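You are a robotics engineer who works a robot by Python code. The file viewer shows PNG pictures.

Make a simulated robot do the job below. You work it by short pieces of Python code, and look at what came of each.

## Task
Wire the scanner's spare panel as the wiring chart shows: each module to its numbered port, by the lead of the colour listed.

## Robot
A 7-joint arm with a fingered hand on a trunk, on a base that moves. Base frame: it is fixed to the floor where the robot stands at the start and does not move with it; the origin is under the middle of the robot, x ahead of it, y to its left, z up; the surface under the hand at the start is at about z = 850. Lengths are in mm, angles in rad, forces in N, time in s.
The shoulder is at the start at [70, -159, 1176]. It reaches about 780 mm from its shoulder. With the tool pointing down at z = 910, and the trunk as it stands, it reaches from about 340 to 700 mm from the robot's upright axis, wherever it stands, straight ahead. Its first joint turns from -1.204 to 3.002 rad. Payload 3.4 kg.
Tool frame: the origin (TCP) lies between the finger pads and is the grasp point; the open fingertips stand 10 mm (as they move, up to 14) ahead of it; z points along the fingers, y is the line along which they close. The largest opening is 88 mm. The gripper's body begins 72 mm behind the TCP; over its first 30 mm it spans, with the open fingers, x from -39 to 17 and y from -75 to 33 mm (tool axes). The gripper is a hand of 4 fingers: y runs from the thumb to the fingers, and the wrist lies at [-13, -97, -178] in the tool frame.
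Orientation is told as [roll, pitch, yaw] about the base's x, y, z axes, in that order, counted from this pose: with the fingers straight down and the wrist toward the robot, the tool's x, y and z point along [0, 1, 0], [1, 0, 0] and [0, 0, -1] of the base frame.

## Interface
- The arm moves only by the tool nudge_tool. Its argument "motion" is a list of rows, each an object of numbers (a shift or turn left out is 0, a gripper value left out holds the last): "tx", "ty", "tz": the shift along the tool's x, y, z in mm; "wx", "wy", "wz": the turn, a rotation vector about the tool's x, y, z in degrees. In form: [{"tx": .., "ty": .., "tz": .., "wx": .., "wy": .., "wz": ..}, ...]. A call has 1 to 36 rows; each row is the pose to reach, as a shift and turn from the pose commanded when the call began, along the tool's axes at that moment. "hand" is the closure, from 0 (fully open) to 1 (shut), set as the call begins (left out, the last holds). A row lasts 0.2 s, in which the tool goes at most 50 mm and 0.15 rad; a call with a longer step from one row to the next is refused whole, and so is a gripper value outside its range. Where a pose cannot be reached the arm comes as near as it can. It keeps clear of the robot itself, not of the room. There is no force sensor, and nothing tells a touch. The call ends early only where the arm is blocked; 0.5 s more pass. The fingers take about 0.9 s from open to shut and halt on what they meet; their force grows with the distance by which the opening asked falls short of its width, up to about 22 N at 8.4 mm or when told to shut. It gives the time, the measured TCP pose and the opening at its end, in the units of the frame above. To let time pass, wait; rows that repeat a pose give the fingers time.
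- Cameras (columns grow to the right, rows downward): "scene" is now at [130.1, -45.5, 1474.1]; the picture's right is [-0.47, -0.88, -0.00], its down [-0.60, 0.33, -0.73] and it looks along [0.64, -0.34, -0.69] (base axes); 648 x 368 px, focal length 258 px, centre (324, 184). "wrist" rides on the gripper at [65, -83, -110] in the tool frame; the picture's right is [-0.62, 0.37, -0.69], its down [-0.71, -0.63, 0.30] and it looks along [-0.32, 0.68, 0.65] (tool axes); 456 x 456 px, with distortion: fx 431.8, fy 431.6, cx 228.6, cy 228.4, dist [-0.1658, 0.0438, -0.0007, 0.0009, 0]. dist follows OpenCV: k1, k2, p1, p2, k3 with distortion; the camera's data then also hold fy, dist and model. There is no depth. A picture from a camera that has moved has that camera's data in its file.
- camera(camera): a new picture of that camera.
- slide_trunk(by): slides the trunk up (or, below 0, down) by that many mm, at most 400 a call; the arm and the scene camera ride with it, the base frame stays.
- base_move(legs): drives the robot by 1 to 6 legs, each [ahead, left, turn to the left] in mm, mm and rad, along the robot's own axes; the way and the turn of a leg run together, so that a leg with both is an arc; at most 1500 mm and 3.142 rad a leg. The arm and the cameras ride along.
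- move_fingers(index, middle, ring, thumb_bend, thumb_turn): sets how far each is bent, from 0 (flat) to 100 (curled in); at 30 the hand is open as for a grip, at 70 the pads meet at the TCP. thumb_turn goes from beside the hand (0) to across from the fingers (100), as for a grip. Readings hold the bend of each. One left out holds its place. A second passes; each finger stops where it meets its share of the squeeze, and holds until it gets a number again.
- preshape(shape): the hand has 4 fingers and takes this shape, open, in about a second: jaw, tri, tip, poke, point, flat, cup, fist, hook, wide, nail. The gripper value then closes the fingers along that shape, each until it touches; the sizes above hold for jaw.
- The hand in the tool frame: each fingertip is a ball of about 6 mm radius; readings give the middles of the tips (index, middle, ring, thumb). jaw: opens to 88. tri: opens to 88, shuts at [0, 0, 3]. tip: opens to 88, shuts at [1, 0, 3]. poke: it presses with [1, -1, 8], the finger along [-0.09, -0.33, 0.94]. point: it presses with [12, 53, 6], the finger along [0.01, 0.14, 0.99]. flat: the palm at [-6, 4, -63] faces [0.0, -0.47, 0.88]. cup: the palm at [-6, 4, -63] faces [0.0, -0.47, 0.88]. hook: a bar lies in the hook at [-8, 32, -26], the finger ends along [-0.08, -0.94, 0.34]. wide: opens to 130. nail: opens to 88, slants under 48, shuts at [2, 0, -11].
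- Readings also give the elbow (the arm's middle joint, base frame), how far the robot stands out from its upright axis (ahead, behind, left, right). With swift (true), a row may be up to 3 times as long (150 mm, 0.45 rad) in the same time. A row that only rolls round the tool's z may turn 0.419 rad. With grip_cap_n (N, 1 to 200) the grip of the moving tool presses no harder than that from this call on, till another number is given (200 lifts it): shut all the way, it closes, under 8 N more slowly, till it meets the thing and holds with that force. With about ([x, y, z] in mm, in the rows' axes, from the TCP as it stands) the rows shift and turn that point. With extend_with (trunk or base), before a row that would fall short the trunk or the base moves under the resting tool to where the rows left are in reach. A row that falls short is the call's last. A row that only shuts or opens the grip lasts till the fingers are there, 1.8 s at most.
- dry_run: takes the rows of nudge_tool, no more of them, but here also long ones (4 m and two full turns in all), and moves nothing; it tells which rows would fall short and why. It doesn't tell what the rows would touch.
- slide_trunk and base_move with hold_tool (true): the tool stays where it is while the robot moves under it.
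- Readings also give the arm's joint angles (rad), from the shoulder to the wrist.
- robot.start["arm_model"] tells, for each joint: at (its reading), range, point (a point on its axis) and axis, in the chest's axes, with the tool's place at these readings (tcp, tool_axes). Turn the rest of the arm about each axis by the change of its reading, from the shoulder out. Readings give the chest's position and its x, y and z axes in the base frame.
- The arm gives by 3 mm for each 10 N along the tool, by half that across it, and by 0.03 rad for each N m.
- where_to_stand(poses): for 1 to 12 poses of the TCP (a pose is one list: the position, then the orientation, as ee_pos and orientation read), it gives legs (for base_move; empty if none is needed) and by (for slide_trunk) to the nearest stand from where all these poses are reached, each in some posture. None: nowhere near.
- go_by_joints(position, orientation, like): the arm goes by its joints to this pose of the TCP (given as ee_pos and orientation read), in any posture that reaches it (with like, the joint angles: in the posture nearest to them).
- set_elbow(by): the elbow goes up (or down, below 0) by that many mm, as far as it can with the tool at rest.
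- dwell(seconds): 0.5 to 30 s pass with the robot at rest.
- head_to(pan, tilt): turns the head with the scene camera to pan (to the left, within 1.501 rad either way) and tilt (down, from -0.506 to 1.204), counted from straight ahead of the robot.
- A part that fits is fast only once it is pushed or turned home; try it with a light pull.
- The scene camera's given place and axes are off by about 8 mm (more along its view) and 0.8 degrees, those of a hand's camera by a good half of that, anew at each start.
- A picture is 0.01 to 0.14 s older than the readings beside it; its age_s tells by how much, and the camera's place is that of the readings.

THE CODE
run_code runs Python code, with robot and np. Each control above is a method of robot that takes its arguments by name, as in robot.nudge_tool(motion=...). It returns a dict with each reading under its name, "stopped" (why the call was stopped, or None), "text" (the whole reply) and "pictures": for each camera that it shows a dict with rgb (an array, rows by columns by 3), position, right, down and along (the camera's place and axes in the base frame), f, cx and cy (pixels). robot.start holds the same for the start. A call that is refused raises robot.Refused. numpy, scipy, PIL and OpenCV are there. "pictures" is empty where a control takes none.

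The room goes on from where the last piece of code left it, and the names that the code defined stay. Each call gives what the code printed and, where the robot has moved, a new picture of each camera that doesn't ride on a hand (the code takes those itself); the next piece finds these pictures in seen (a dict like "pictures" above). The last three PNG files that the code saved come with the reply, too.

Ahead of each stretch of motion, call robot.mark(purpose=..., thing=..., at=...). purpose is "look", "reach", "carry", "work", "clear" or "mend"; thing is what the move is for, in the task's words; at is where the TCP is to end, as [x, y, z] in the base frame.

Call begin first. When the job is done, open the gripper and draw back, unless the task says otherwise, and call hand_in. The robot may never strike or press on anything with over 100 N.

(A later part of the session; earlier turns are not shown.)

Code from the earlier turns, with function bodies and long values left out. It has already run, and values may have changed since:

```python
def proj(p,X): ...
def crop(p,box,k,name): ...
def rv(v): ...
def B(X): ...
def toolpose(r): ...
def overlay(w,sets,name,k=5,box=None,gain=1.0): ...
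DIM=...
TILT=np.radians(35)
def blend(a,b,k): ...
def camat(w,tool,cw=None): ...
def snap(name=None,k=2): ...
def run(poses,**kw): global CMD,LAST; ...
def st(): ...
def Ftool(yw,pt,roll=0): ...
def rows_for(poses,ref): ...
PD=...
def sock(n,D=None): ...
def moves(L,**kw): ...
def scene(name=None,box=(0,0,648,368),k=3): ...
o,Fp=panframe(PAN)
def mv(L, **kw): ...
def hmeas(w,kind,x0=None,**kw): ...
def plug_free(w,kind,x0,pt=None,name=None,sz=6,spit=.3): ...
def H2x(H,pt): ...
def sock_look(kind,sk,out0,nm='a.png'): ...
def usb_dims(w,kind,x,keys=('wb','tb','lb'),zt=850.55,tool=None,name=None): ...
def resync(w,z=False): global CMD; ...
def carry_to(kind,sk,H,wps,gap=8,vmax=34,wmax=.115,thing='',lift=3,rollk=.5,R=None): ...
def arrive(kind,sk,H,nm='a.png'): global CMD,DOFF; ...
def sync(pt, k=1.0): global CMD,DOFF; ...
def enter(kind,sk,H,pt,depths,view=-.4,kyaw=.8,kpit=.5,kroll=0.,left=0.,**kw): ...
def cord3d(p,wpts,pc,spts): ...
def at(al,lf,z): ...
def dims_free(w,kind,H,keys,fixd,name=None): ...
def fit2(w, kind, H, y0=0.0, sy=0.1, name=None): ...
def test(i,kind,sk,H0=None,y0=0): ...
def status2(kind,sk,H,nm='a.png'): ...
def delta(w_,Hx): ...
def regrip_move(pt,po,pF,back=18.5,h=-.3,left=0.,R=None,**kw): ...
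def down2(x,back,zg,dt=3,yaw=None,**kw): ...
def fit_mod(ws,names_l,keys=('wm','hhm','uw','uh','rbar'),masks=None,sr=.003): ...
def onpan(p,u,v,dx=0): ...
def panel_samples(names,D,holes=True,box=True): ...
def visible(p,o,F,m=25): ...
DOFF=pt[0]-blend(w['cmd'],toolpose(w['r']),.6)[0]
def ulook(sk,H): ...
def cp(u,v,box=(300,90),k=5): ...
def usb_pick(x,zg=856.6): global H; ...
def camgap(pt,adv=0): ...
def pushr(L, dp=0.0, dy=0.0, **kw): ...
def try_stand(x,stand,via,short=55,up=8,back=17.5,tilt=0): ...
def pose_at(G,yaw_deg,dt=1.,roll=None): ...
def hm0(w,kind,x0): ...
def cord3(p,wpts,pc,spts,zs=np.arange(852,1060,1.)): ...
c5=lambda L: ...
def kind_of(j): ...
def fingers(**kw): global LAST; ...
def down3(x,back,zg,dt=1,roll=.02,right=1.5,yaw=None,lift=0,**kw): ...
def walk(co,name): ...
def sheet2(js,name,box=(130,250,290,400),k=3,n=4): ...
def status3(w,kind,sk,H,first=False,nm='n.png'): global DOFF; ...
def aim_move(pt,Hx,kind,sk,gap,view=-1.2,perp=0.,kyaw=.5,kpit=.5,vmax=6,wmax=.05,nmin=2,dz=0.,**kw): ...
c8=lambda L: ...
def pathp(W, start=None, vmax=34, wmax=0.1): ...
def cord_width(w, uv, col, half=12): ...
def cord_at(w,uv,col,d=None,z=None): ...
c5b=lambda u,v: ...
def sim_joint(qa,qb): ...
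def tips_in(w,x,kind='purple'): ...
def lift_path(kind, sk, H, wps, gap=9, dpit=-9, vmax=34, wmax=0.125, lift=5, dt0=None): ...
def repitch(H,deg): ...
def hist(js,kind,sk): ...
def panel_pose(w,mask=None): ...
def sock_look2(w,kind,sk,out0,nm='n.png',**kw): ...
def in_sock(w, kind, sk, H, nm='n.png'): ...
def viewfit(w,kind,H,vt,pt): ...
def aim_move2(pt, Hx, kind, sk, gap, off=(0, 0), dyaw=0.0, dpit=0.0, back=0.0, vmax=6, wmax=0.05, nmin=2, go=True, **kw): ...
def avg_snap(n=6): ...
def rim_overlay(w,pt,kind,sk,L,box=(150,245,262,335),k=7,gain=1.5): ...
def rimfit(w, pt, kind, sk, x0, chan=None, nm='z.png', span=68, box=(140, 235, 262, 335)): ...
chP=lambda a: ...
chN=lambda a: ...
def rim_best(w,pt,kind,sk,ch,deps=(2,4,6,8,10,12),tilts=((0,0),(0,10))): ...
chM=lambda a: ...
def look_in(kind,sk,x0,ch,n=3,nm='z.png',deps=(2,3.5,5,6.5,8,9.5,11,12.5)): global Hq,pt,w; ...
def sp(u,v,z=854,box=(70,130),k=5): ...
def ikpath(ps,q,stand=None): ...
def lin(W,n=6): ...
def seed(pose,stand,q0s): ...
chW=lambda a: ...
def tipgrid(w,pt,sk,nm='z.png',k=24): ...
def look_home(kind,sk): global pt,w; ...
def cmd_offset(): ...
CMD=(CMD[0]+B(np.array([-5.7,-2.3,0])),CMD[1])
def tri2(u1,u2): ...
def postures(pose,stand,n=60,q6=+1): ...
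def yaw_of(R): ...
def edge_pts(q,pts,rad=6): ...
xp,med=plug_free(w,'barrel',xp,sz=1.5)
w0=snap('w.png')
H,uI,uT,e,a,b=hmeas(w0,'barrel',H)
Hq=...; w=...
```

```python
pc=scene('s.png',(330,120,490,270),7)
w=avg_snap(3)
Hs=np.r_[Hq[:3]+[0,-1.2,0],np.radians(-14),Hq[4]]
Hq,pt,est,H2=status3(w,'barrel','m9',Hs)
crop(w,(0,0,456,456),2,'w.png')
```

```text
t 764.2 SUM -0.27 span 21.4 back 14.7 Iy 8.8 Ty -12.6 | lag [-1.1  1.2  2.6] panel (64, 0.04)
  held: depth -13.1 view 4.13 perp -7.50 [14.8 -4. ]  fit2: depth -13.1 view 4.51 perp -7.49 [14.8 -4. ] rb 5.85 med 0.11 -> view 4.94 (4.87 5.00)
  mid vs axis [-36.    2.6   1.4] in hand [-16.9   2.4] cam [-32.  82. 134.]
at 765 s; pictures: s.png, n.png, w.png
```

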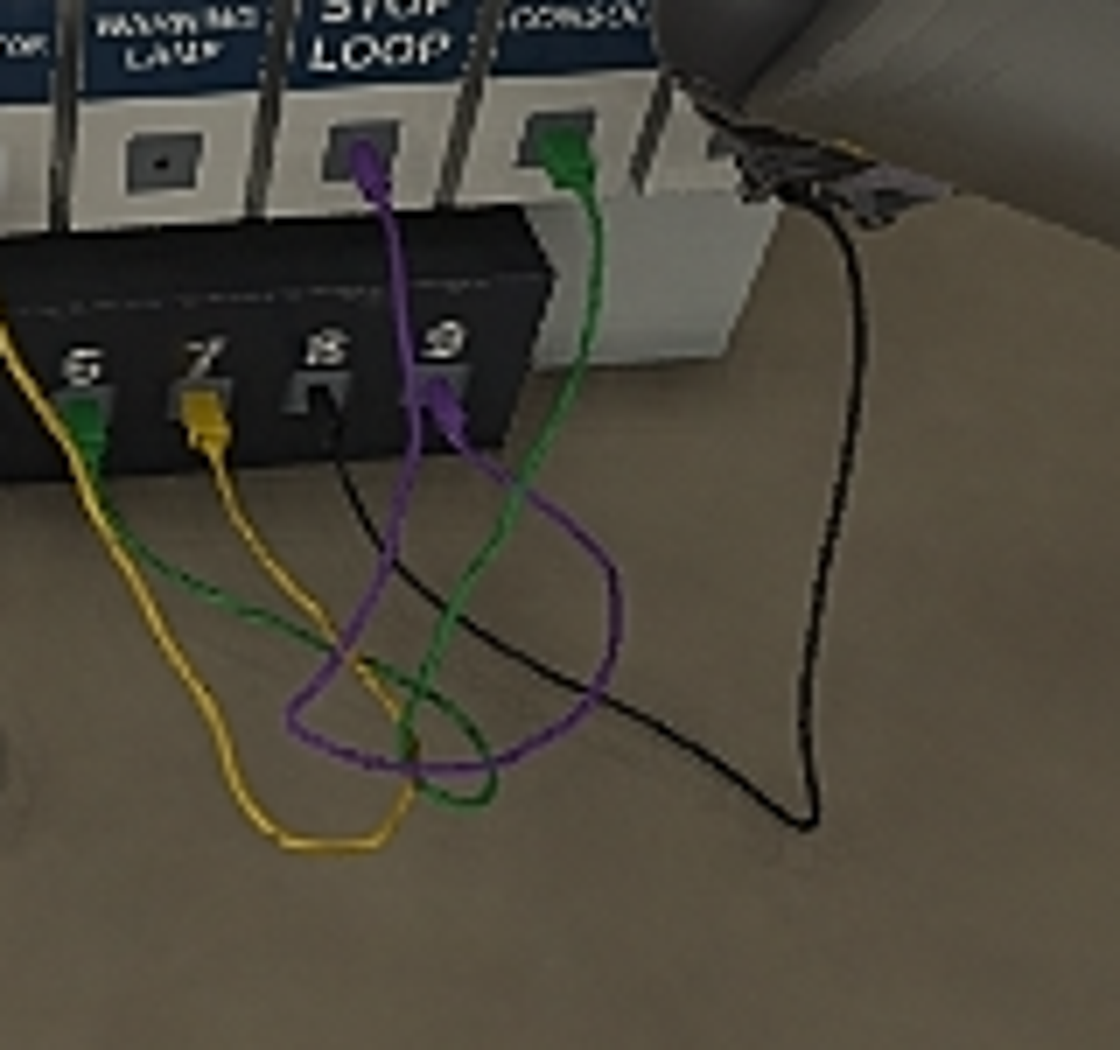

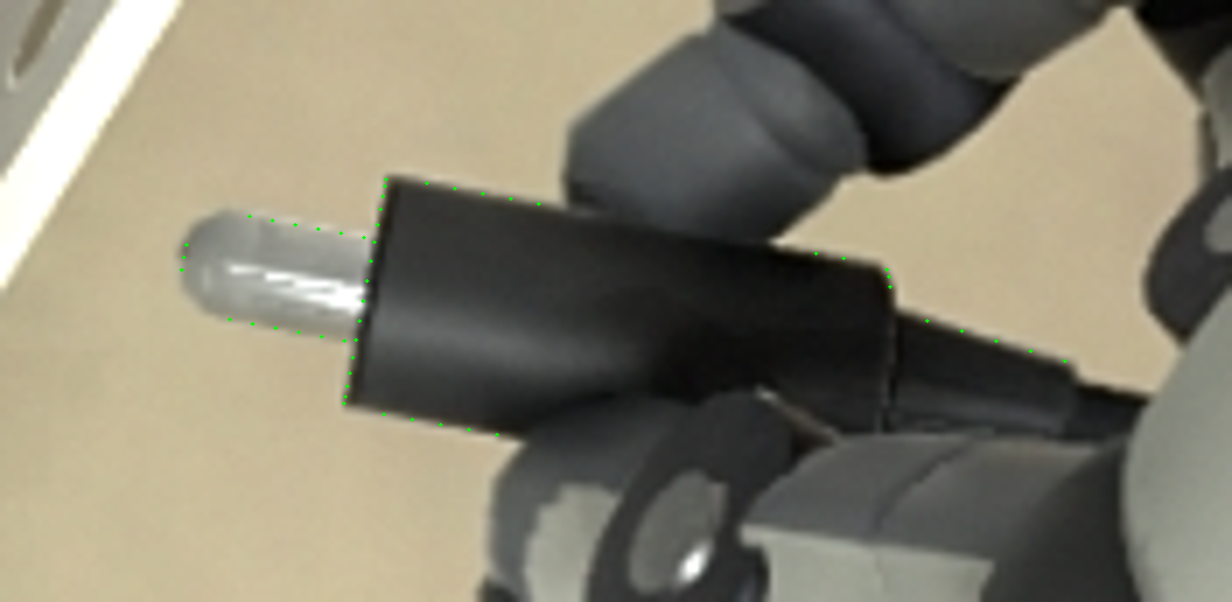

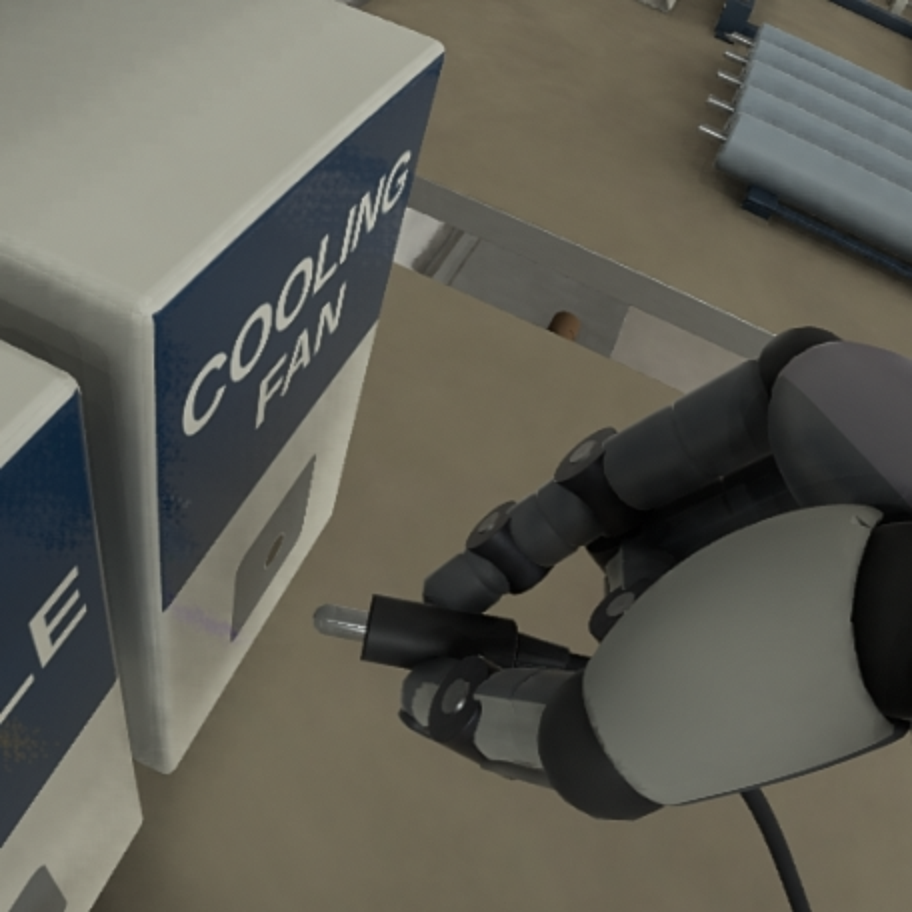

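```python
aim_move2(pt,H2,'barrel','m9',2.5,off=(-.2,-.4),dyaw=-7.5,dpit=4,vmax=5,wmax=.04)
w=avg_snap(2);st();crop(w,(0,0,456,456),2,'w.png')
Hq,pt,est,H2=status3(w,'barrel','m9',Hq)
```

```text
6 rows, tip shift [10.6 -8.9 -0.4] tcp [ 879.7 -494.3 1032.1]
t 766.9 cmd [ 879.7 -494.3 1032.1] ee-cmd [-2.2  1.3  0.1] [-0.004  0.004  0.   ] gap 7.9 tips [2.2, 7.3, 2.8] [-4.3, -10.3, 2.6] q [ 2.09  0.67  0.64  1.19  1.27  1.12 -0.58]
t 766.9 SUM -0.33 span 21.7 back 14.5 Iy 8.7 Ty -13.0 | lag [-2.1  1.1  0.7] panel (64, 0.09)
  held: depth -3.6 view -2.79 perp -1.07 [ 7.6 -0.3]  fit2: depth -3.7 view -2.09 perp -1.02 [ 7.5 -0.1] rb 5.86 med 0.12 -> view -1.81 (-2.11 -1.52)
  mid vs axis [-27.   -3.2  -2.5] in hand [-16.9   2.5] cam [-22.  75. 130.]
at 767 s; pictures: scene, w.png, n.png
```

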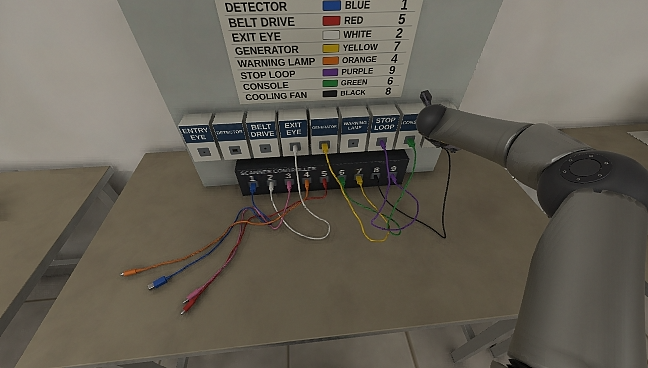

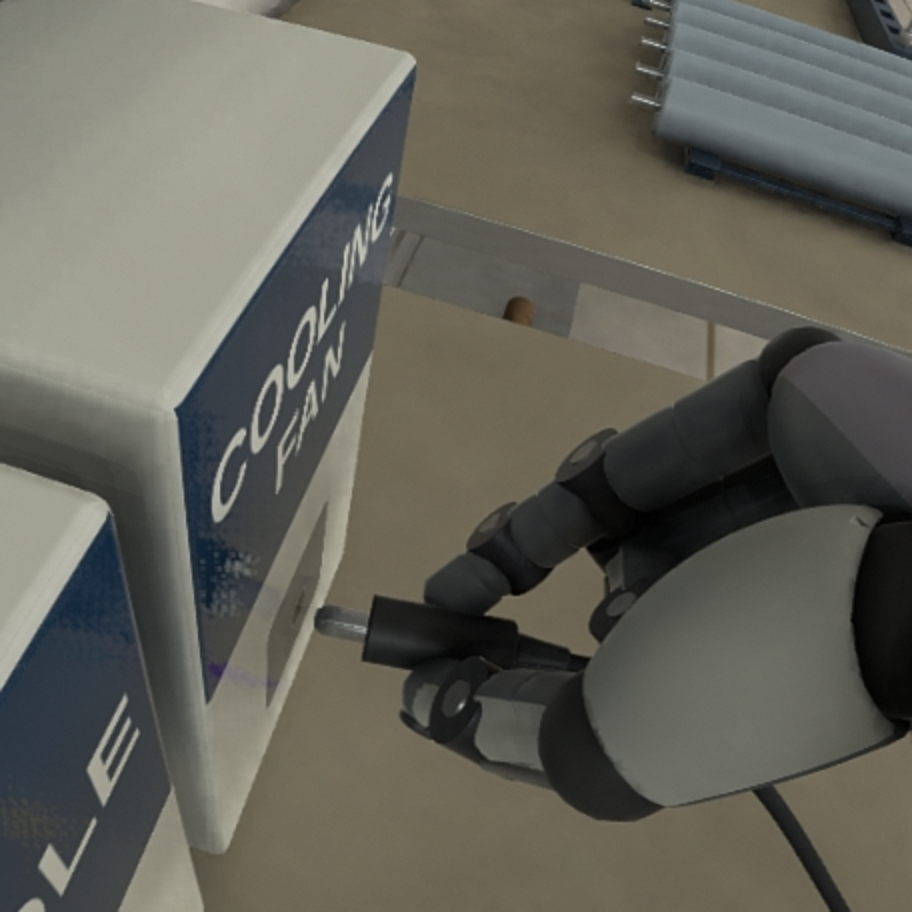

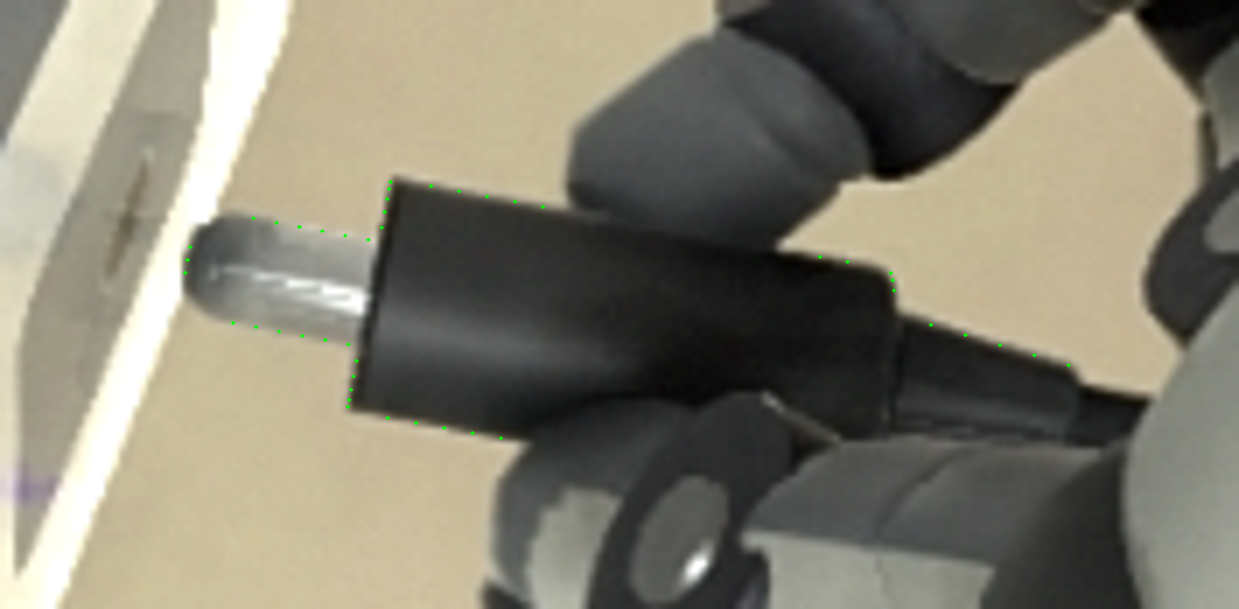

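```python
moves([(1,.1,1.4),(2.4,.2,2.2)])
w=avg_snap(2);st()
Hq,pt,est,H2=status3(w,'barrel','m9',Hq);tipgrid(w,pt,'m9')
```

```text
t 767.9 cmd [ 882.1 -494.1 1034.3] ee-cmd [-1.8  1.4 -0.2] [-0.007  0.005 -0.002] gap 7.9 tips [2.2, 7.3, 2.8] [-4.3, -10.3, 2.6] q [ 2.08  0.66  0.64  1.17  1.28  1.12 -0.59]
t 767.9 SUM -0.33 span 21.7 back 14.5 Iy 8.7 Ty -13.0 | lag [-2.4  1.6  0. ] panel (58, 0.07)
  held: depth -1.6 view -0.81 perp -0.82 [ 7.5 -0.3]  fit2: depth -1.6 view -0.61 perp -0.76 [ 7.1 -0.5] rb 5.86 med 0.11 -> view -0.08 (-0.13 -0.04)
  mid vs axis [-25.   -2.5  -0.9] in hand [-16.8   2.5] cam [-20.  76. 132.]
at 768 s; pictures: scene, n.png, z.png
```

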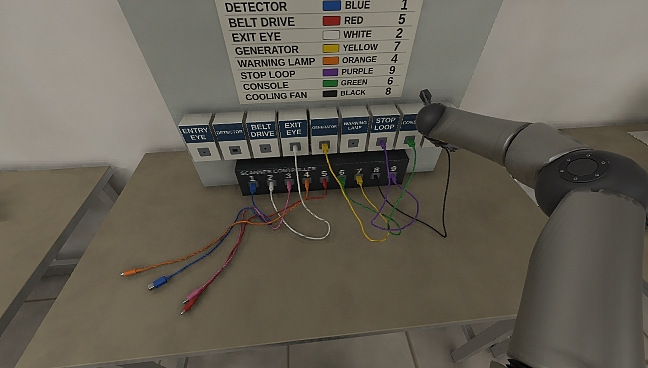

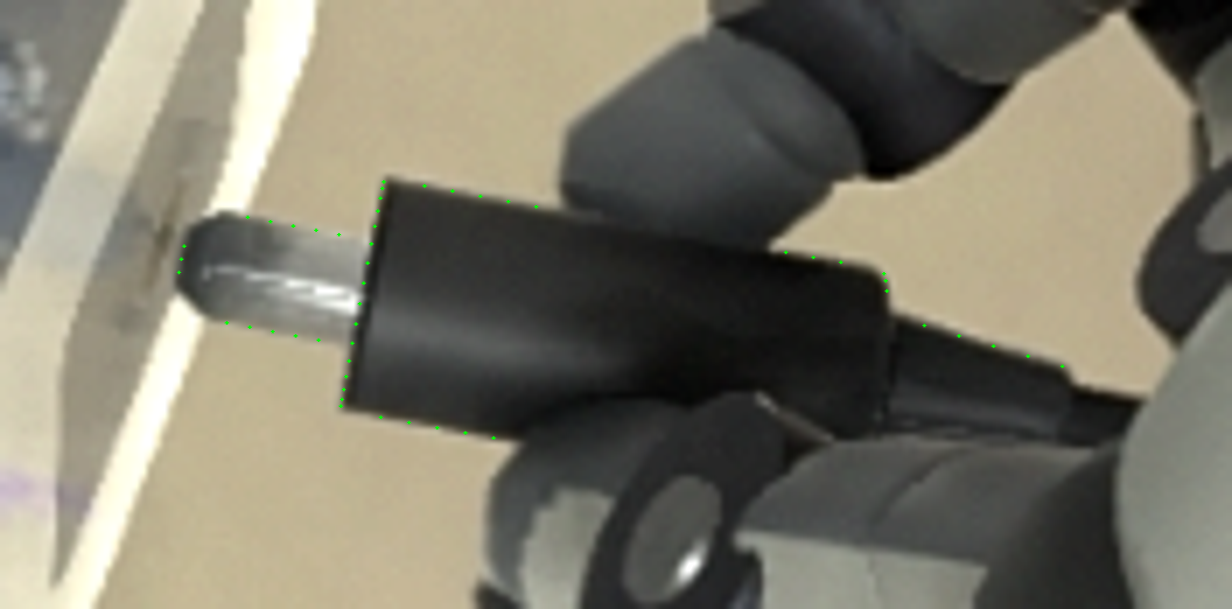

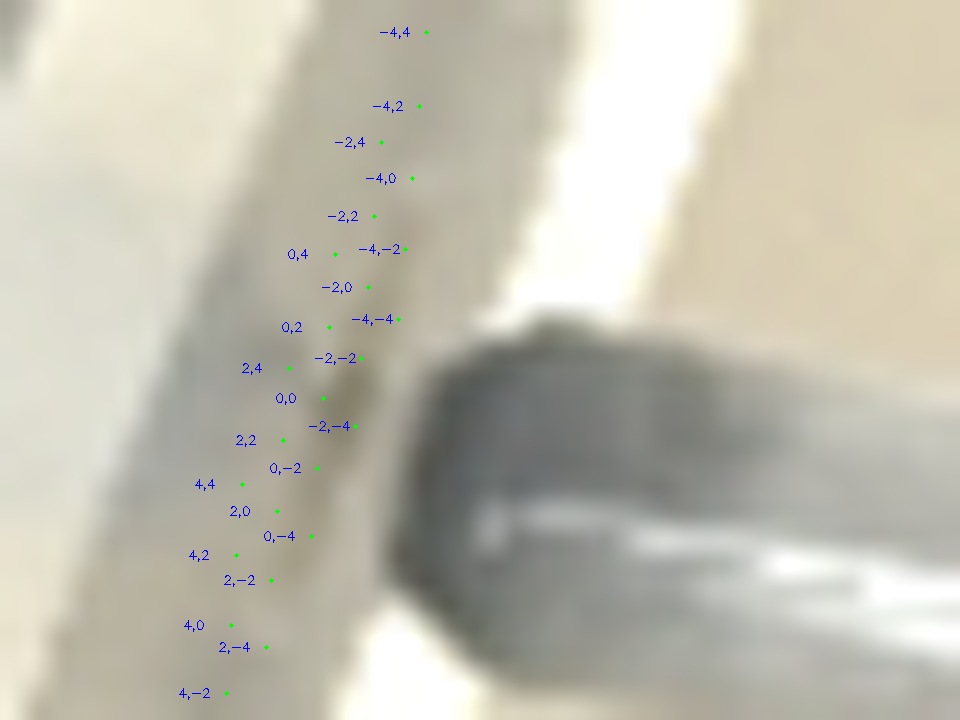

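```python
robot.mark(purpose='work',thing='black plug into COOLING FAN',at=B(np.array([897.,-490,1035])).tolist())
moves([(1,-.4,.6),(2.8,-.5,.8),(4.8,-.3,.8)])
w=avg_snap(2);st()
Hq,pt,est,H2=status3(w,'barrel','m9',Hq);crop(w,(120,215,300,370),6,'z.png')
```

```text
t 769.0 cmd [ 886.9 -494.4 1035.1] ee-cmd [-3.8 -0.1  1.2] [-0.007  0.005 -0.002] gap 7.8 tips [1.8, 8.6, 2.9] [-5.5, -9.8, 2.0] q [ 2.07  0.65  0.65  1.14  1.29  1.12 -0.61]
t 769.0 SUM -0.28 span 21.4 back 14.0 Iy 8.7 Ty -12.6 | lag [-3.5  0.5  0.3] panel (49, 0.08)
  held: depth 1.1 view -1.07 perp 0.26 [ 9.4 -1.8]  fit2: depth 1.1 view -0.61 perp 0.27 [ 9.3 -1.8] rb 5.88 med 0.13 -> view -0.20 (-0.47 0.06)
  mid vs axis [-21.6  -4.1   0.1] in hand [-18.7   4.1] cam [-16.  75. 133.]
at 769 s; pictures: scene, n.png, z.png
```

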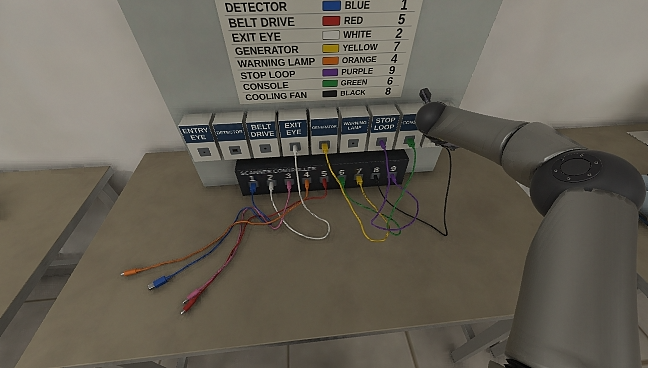

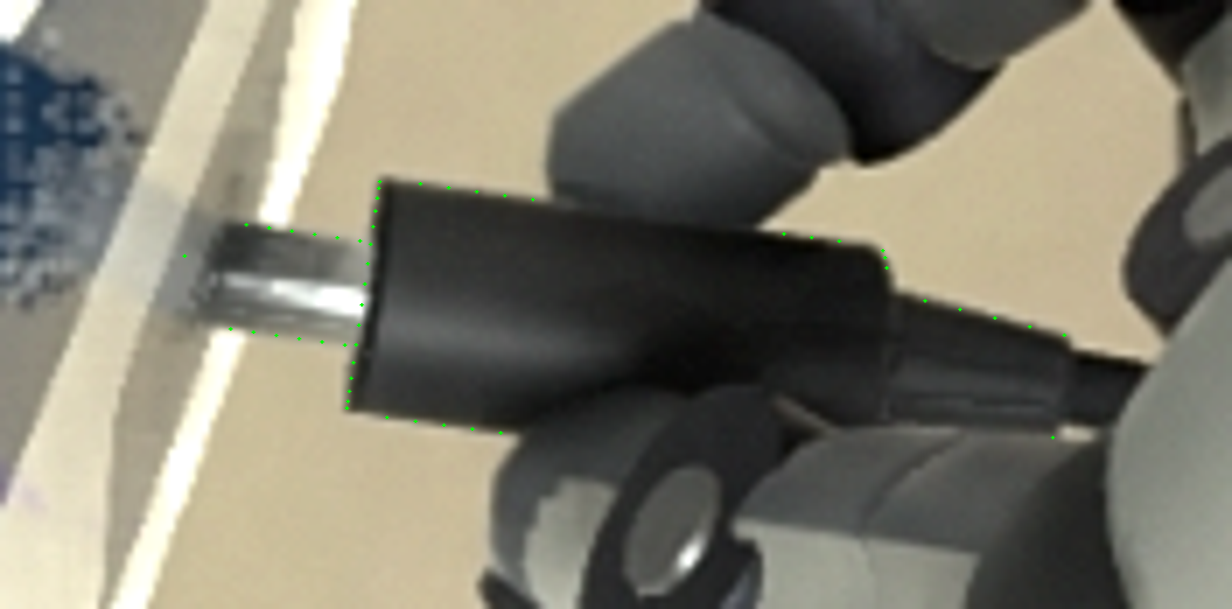

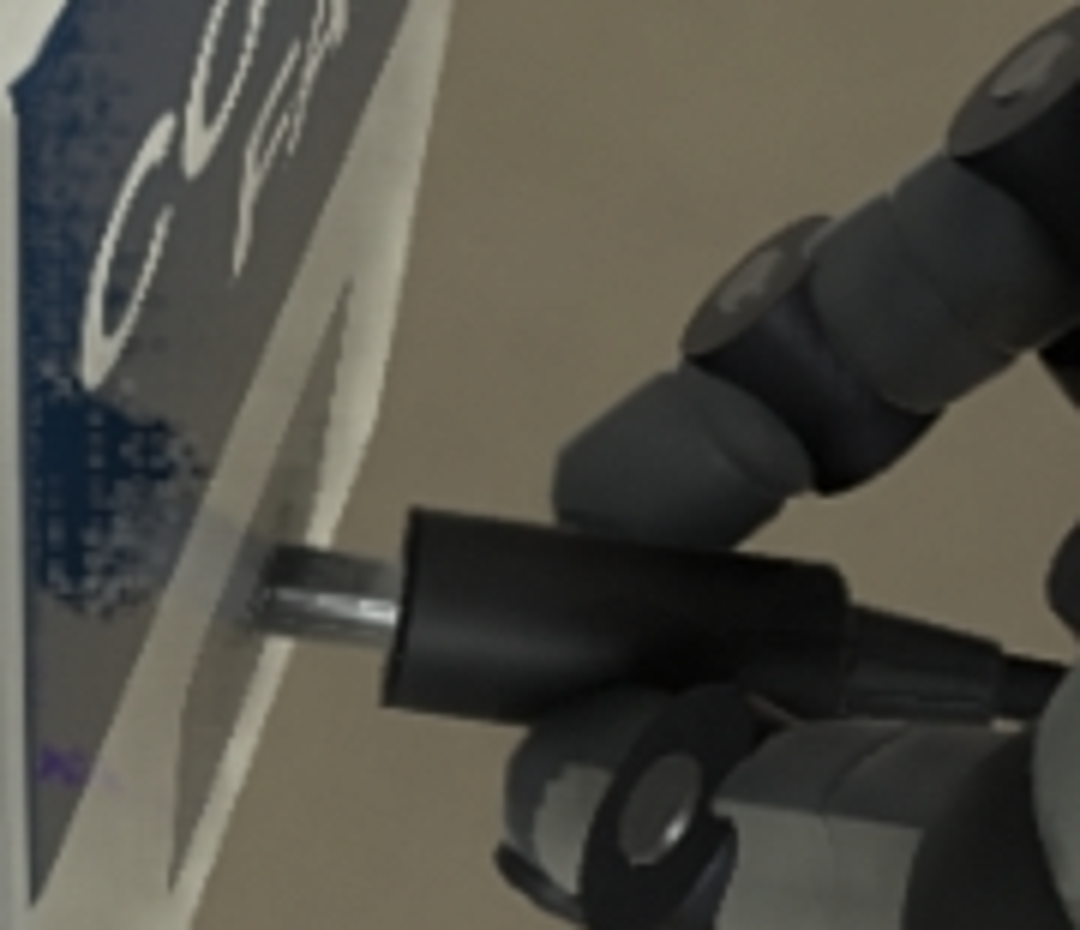

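```python
pushr([(.2,1.6,0),(.7,3.2,-.1),(1.6,4.3,-.2),(3,4.6,-.3)],dy=3)
w=avg_snap(2);st();crop(w,(120,215,300,370),6,'z.png')
Hs=Hq.copy();Hs[3]=np.radians(-8);Ft=Ftool(*Hs[3:]);Hs[:3]=(Hq[:3]-Ftool(*Hq[3:])[:,0]*14)+Ft[:,0]*14
Hq,pt,est,H2=status3(w,'barrel','m9',Hs)
```

```text
t 770.4 cmd [ 889.9 -489.8 1034.8] ee-cmd [-2.7 -0.7  1.6] [-0.004  0.009 -0.009] gap 9.3 tips [0.3, 8.1, 3.1] [-5.4, -10.2, 1.5] q [ 2.07  0.66  0.65  1.14  1.29  1.09 -0.65]
t 770.4 SUM -0.54 span 21.6 back 13.5 Iy 10.1 Ty -11.5 | lag [-4.1 -0.7  1.8] panel (48, 0.1)
  held: depth 3.2 view 1.30 perp 0.24 [ 7.4 -0.6]  fit2: depth 3.1 view 1.21 perp 0.29 [ 6.6 -1.5] rb 5.86 med 0.10 -> view 1.88 (1.99 1.77)
  mid vs axis [-19.3  -1.8   1.2] in hand [-14.    2.4] cam [-17.  78. 134.]
at 771 s; pictures: scene, z.png, n.png
```

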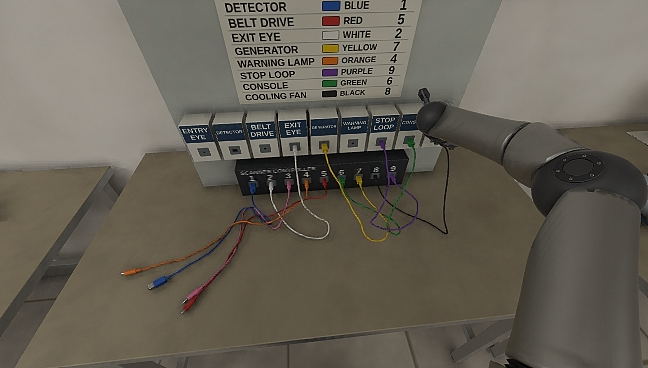

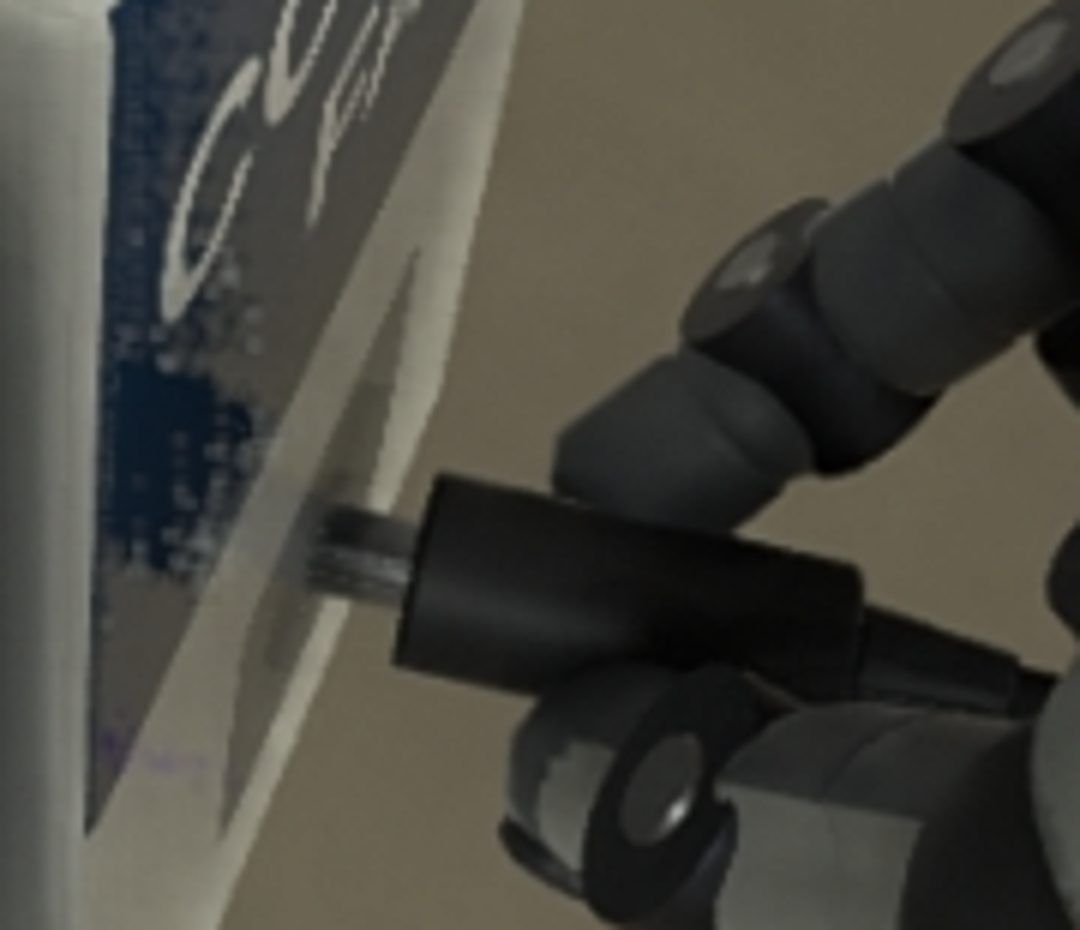

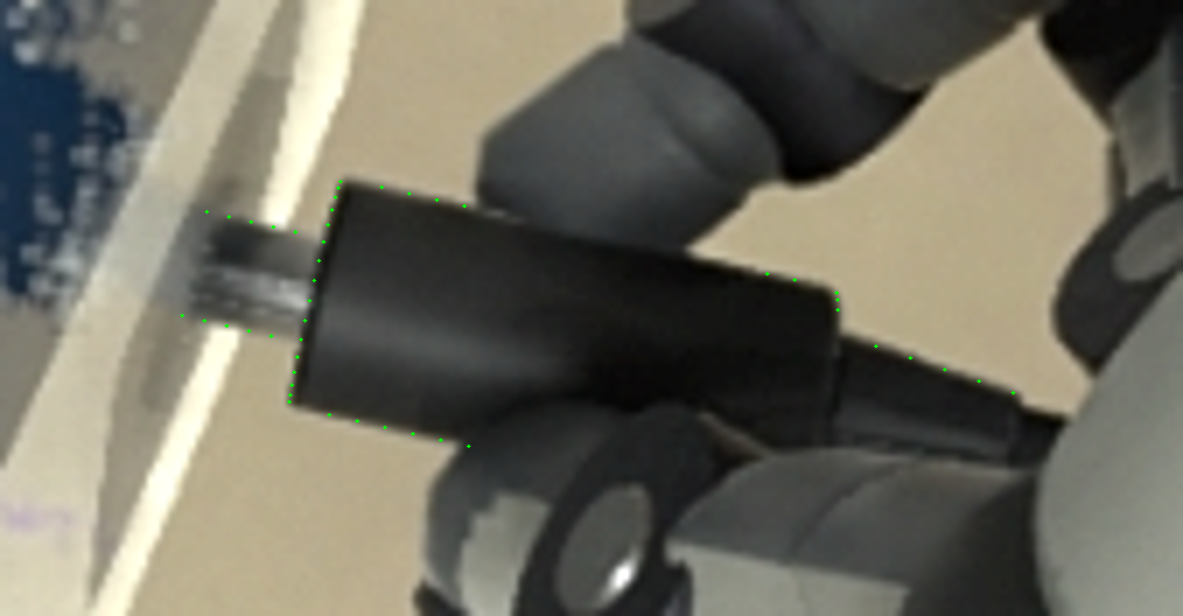

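```python
def about_hole(sk,L,pt):
    # rows (in, left, up, yaw left deg, pitch up deg): turn about the socket's mouth, then shift
    c0,Rc=CMD;h=o+Fp@sock(sk)+(c0-pt[0]);ps=[]
    for v in L:
        M=Fp@rv(np.radians([0,-v[4],v[3]]))@Fp.T;ps.append((h+M@(c0-h)+Fp@np.array(v[:3],float),M@Rc))
    return run(ps)
about_hole('m9',[(0,0,0,-3.5,0),(1.2,0,0,-6,0),(4,.5,-.2,-6,0)],pt)
w=avg_snap(2);st();crop(w,(120,215,300,370),6,'z.png')
Hq,pt,est,H2=status3(w,'barrel','m9',Hq)
```

```text
t 771.7 cmd [ 893.8 -487.2 1034.6] ee-cmd [-4.2 -1.   1.6] [-0.002  0.006 -0.003] gap 8.1 tips [0.4, 8.9, 3.0] [-4.5, -10.2, 1.8] q [ 2.03  0.6   0.66  1.06  1.33  1.16 -0.6 ]
t 771.7 SUM -0.56 span 21.7 back 12.5 Iy 9.3 Ty -12.3 | lag [-4.9  0.3  1.4] panel (37, 0.35)
  held: depth 4.9 view 1.98 perp -1.25 [-0.5  1.2]  fit2: depth 4.8 view 1.84 perp -1.20 [-1.9 -0.6] rb 5.83 med 0.12 -> view 2.51 (2.84 2.18)
  mid vs axis [-16.6   2.5   0.7] in hand [-11.7   0.5] cam [ -6.  81. 134.]
at 772 s; pictures: scene, z.png, n.png
```

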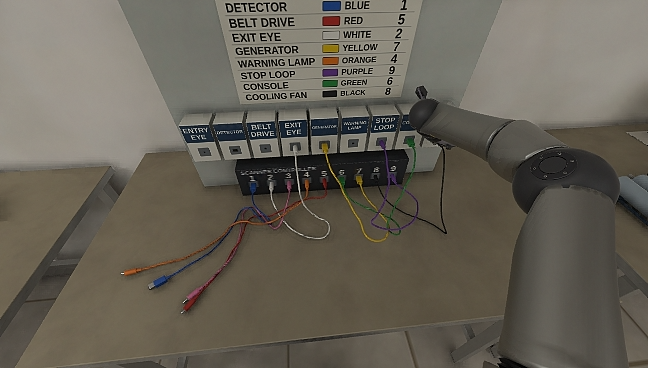

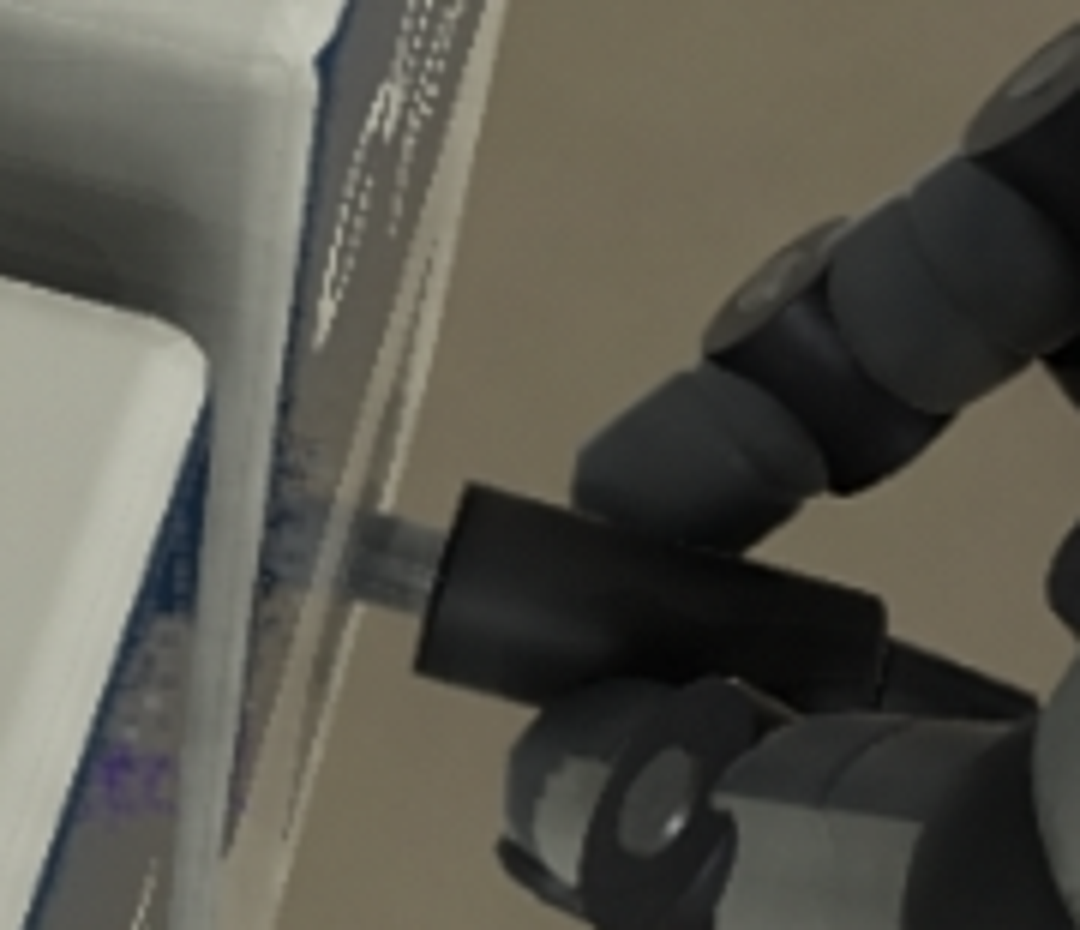

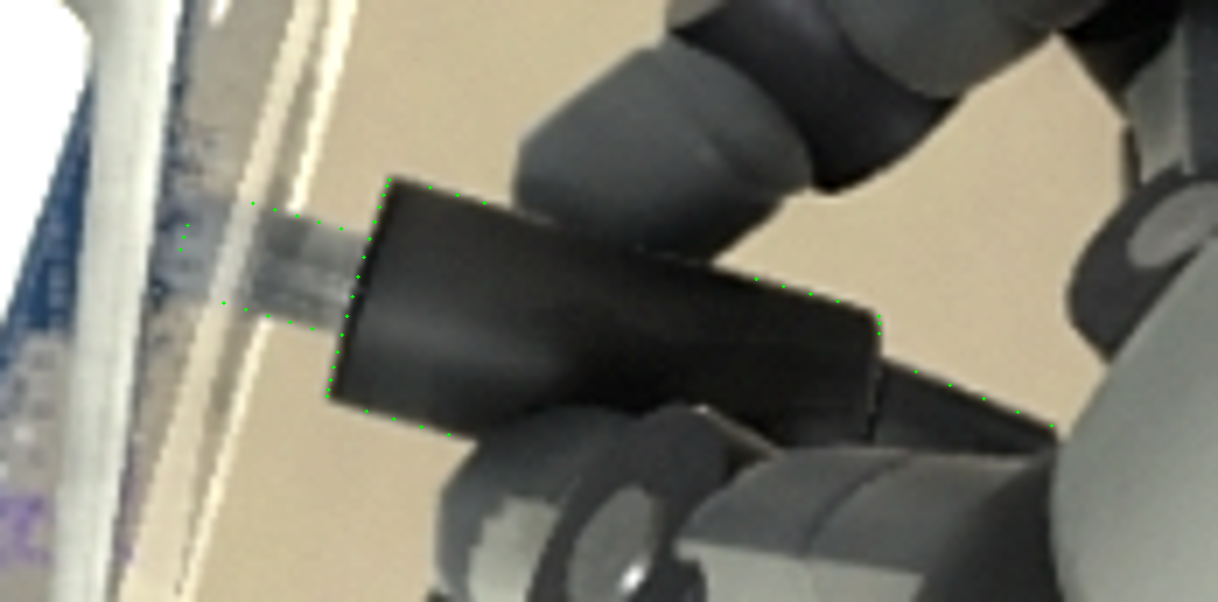

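```python
import inspect
w=avg_snap(3);st()
crop(w,(0,0,456,456),2,'a.png')
crop(w,(120,215,300,370),6,'z.png')
print(DIM)
```

```text
t 771.7 cmd [ 893.8 -487.2 1034.6] ee-cmd [-4.2 -1.   1.6] [-0.002  0.006 -0.003] gap 8.1 tips [0.4, 8.9, 3.0] [-4.5, -10.2, 1.8] q [ 2.03  0.6   0.66  1.06  1.33  1.16 -0.6 ]
{'barrel': {'rb': 5.8, 'lb': 25.9, 'rp': 2.72, 'lp': 9.05782967032967, 'rs0': 3.7617216117216112, 'rs1': 2.5144139194139195, 'ls': 11}, 'jack': {'rb': 6.0, 'lb': 25.65, 'rp': 1.75, 'lp': 14.2, 'rs0': 4.16, 'rs1': 2.82, 'ls': 11, 'pinw': 0.15}, 'red': {'rb': 5.85, 'lb': 26.0, 'rp': 2.72, 'lp': 9.1, 'rs0': 4.05, 'rs1': 2.66, 'ls': 11}, 'pink': {'rb': 5.98, 'lb': 25.7, 'rp': 1.75, 'lp': 14.2, 'rs0': 4.16, 'rs1': 2.82, 'ls': 11, 'pinw': 0.15}, 'usb': {'wb': 7.56, 'tb': 5.67, 'lb': 25.77, 'rr': 1.2, 'ws': 5.99, 'ts': 3.74, 'lp': 12.9, 'ch': 1.56, 'rs0': 3.9, 'rs1': 2.45, 'ls': 11.0}, 'orange': {'rb': 6.0, 'lb': 25.6, 'rp': 2.72, 'lp': 9.1, 'rs0': 4.05, 'rs1': 2.66, 'ls': 11}, 'purple': {'rb': 6.05, 'lb': 25.65, 'rp': 1.75, 'lp': 14.0, 'rs0': 4.16, 'rs1': 2.82, 'ls': 11, 'pinw': 0.15}}
at 772 s; pictures: a.png, z.png
```

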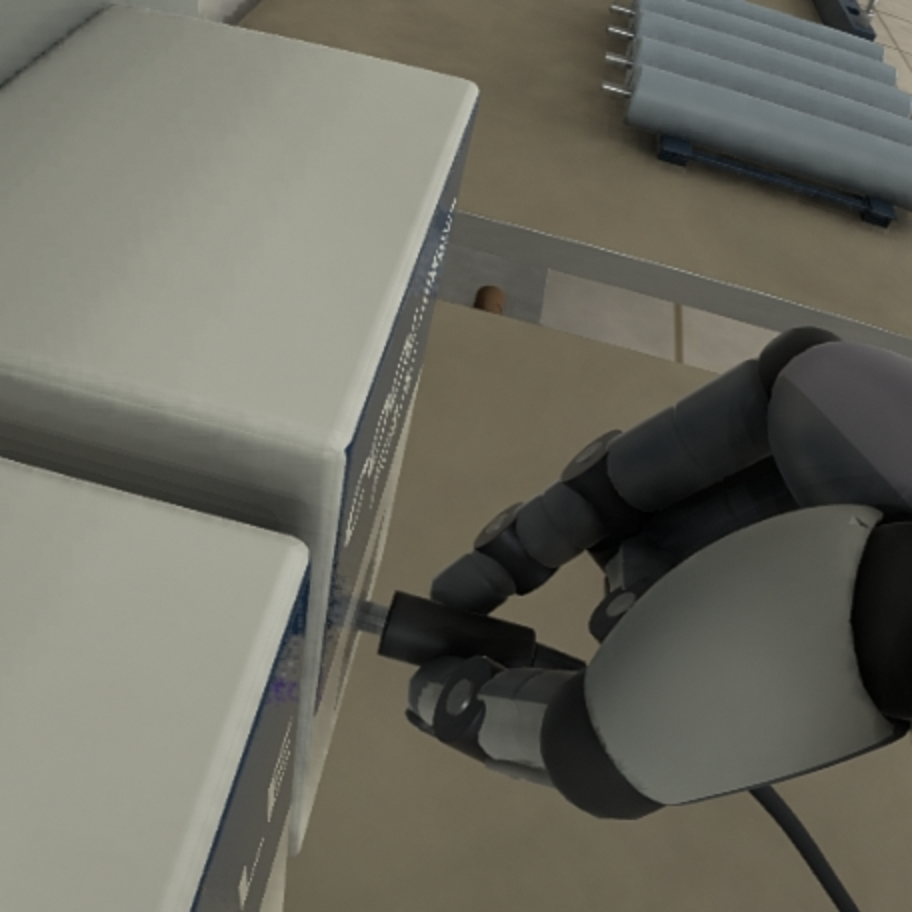

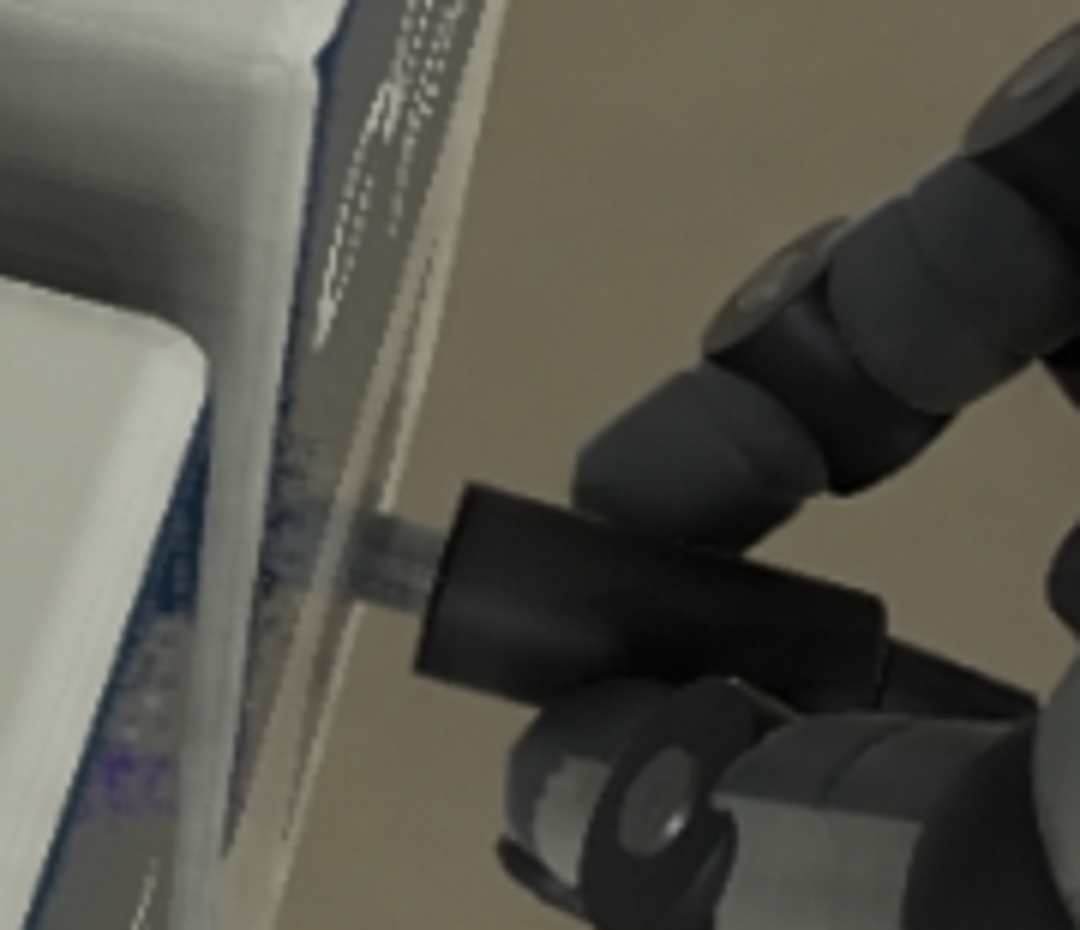

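```python
robot.mark(purpose='work',thing='black lead plug into COOLING FAN',at=(CMD[0]+Fp@[8,1.5,-.3]).tolist())
pushr([(2,.4,0),(4,.8,-.1),(6,1.2,-.2),(7,1.4,-.3)],dy=3)
w=avg_snap(3);st()
crop(w,(120,215,300,370),6,'z.png')
x,uI,uT,e,a,b=hmeas(w,'barrel',H);print('SUM %.2f span %.1f back %.1f'%(uI+uT,a[1]-b[1],-e[0]),np.degrees([x[3],x[4]-TILT]).round(1))
```

```text
t 773.1 cmd [ 900.8 -485.8 1034.3] ee-cmd [-9.1 -1.4  1.3] [-0.003  0.009 -0.009] gap 8.5 tips [0.4, 8.9, 3.0] [-5.5, -9.0, 1.7] q [ 2.02  0.6   0.67  1.05  1.33  1.12 -0.65]
SUM -0.54 span 22.0 back 14.5 [-8.9  1.6]
at 773 s; pictures: scene, z.png
```

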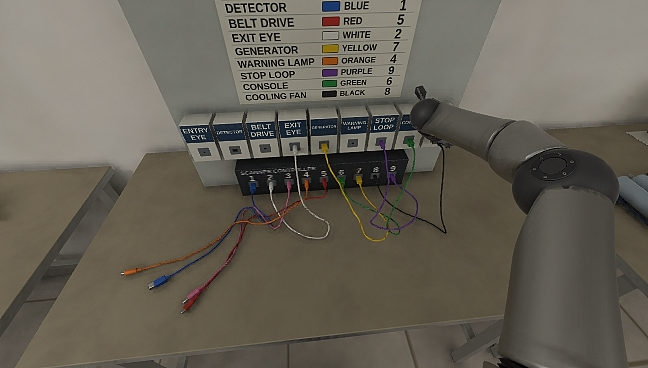

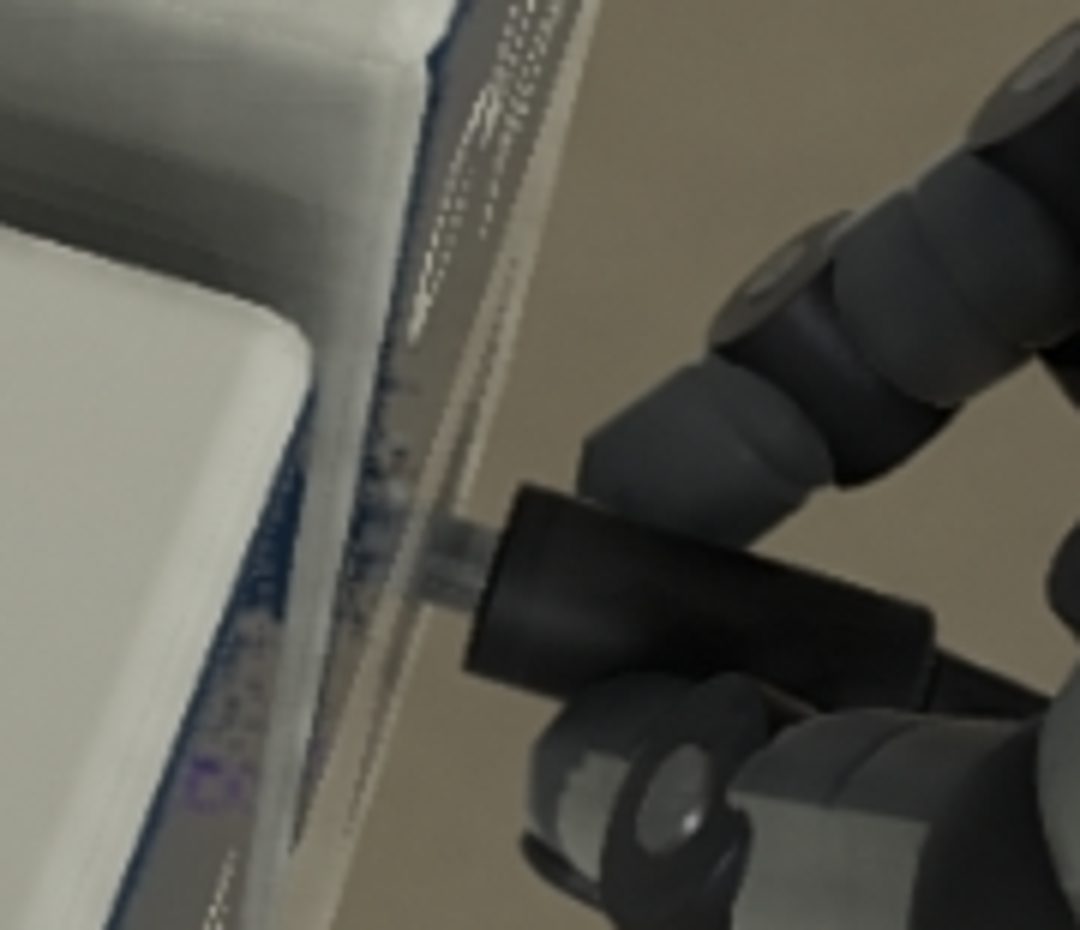

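```python
w=avg_snap(8)
t0=blend(w['cmd'],toolpose(w['r']),.8);pt=(t0[0]+DOFF,w['tool'][1]);print(Fp.T@DOFF)
p=camat(w,pt);S=panel_samples(['m8','m9'],PD);uv=proj(p,o+np.array([q[0] for q in S])@Fp.T)
overlay(w,[(uv,(255,0,0))],'a.png',3,gain=1.4)
print(Fp.T@(p['position']-o)-sock('m9'))
```

```text
[-0.957 -0.082  0.874]
[ -6.834  81.258 134.037]
at 773 s; pictures: a.png
```

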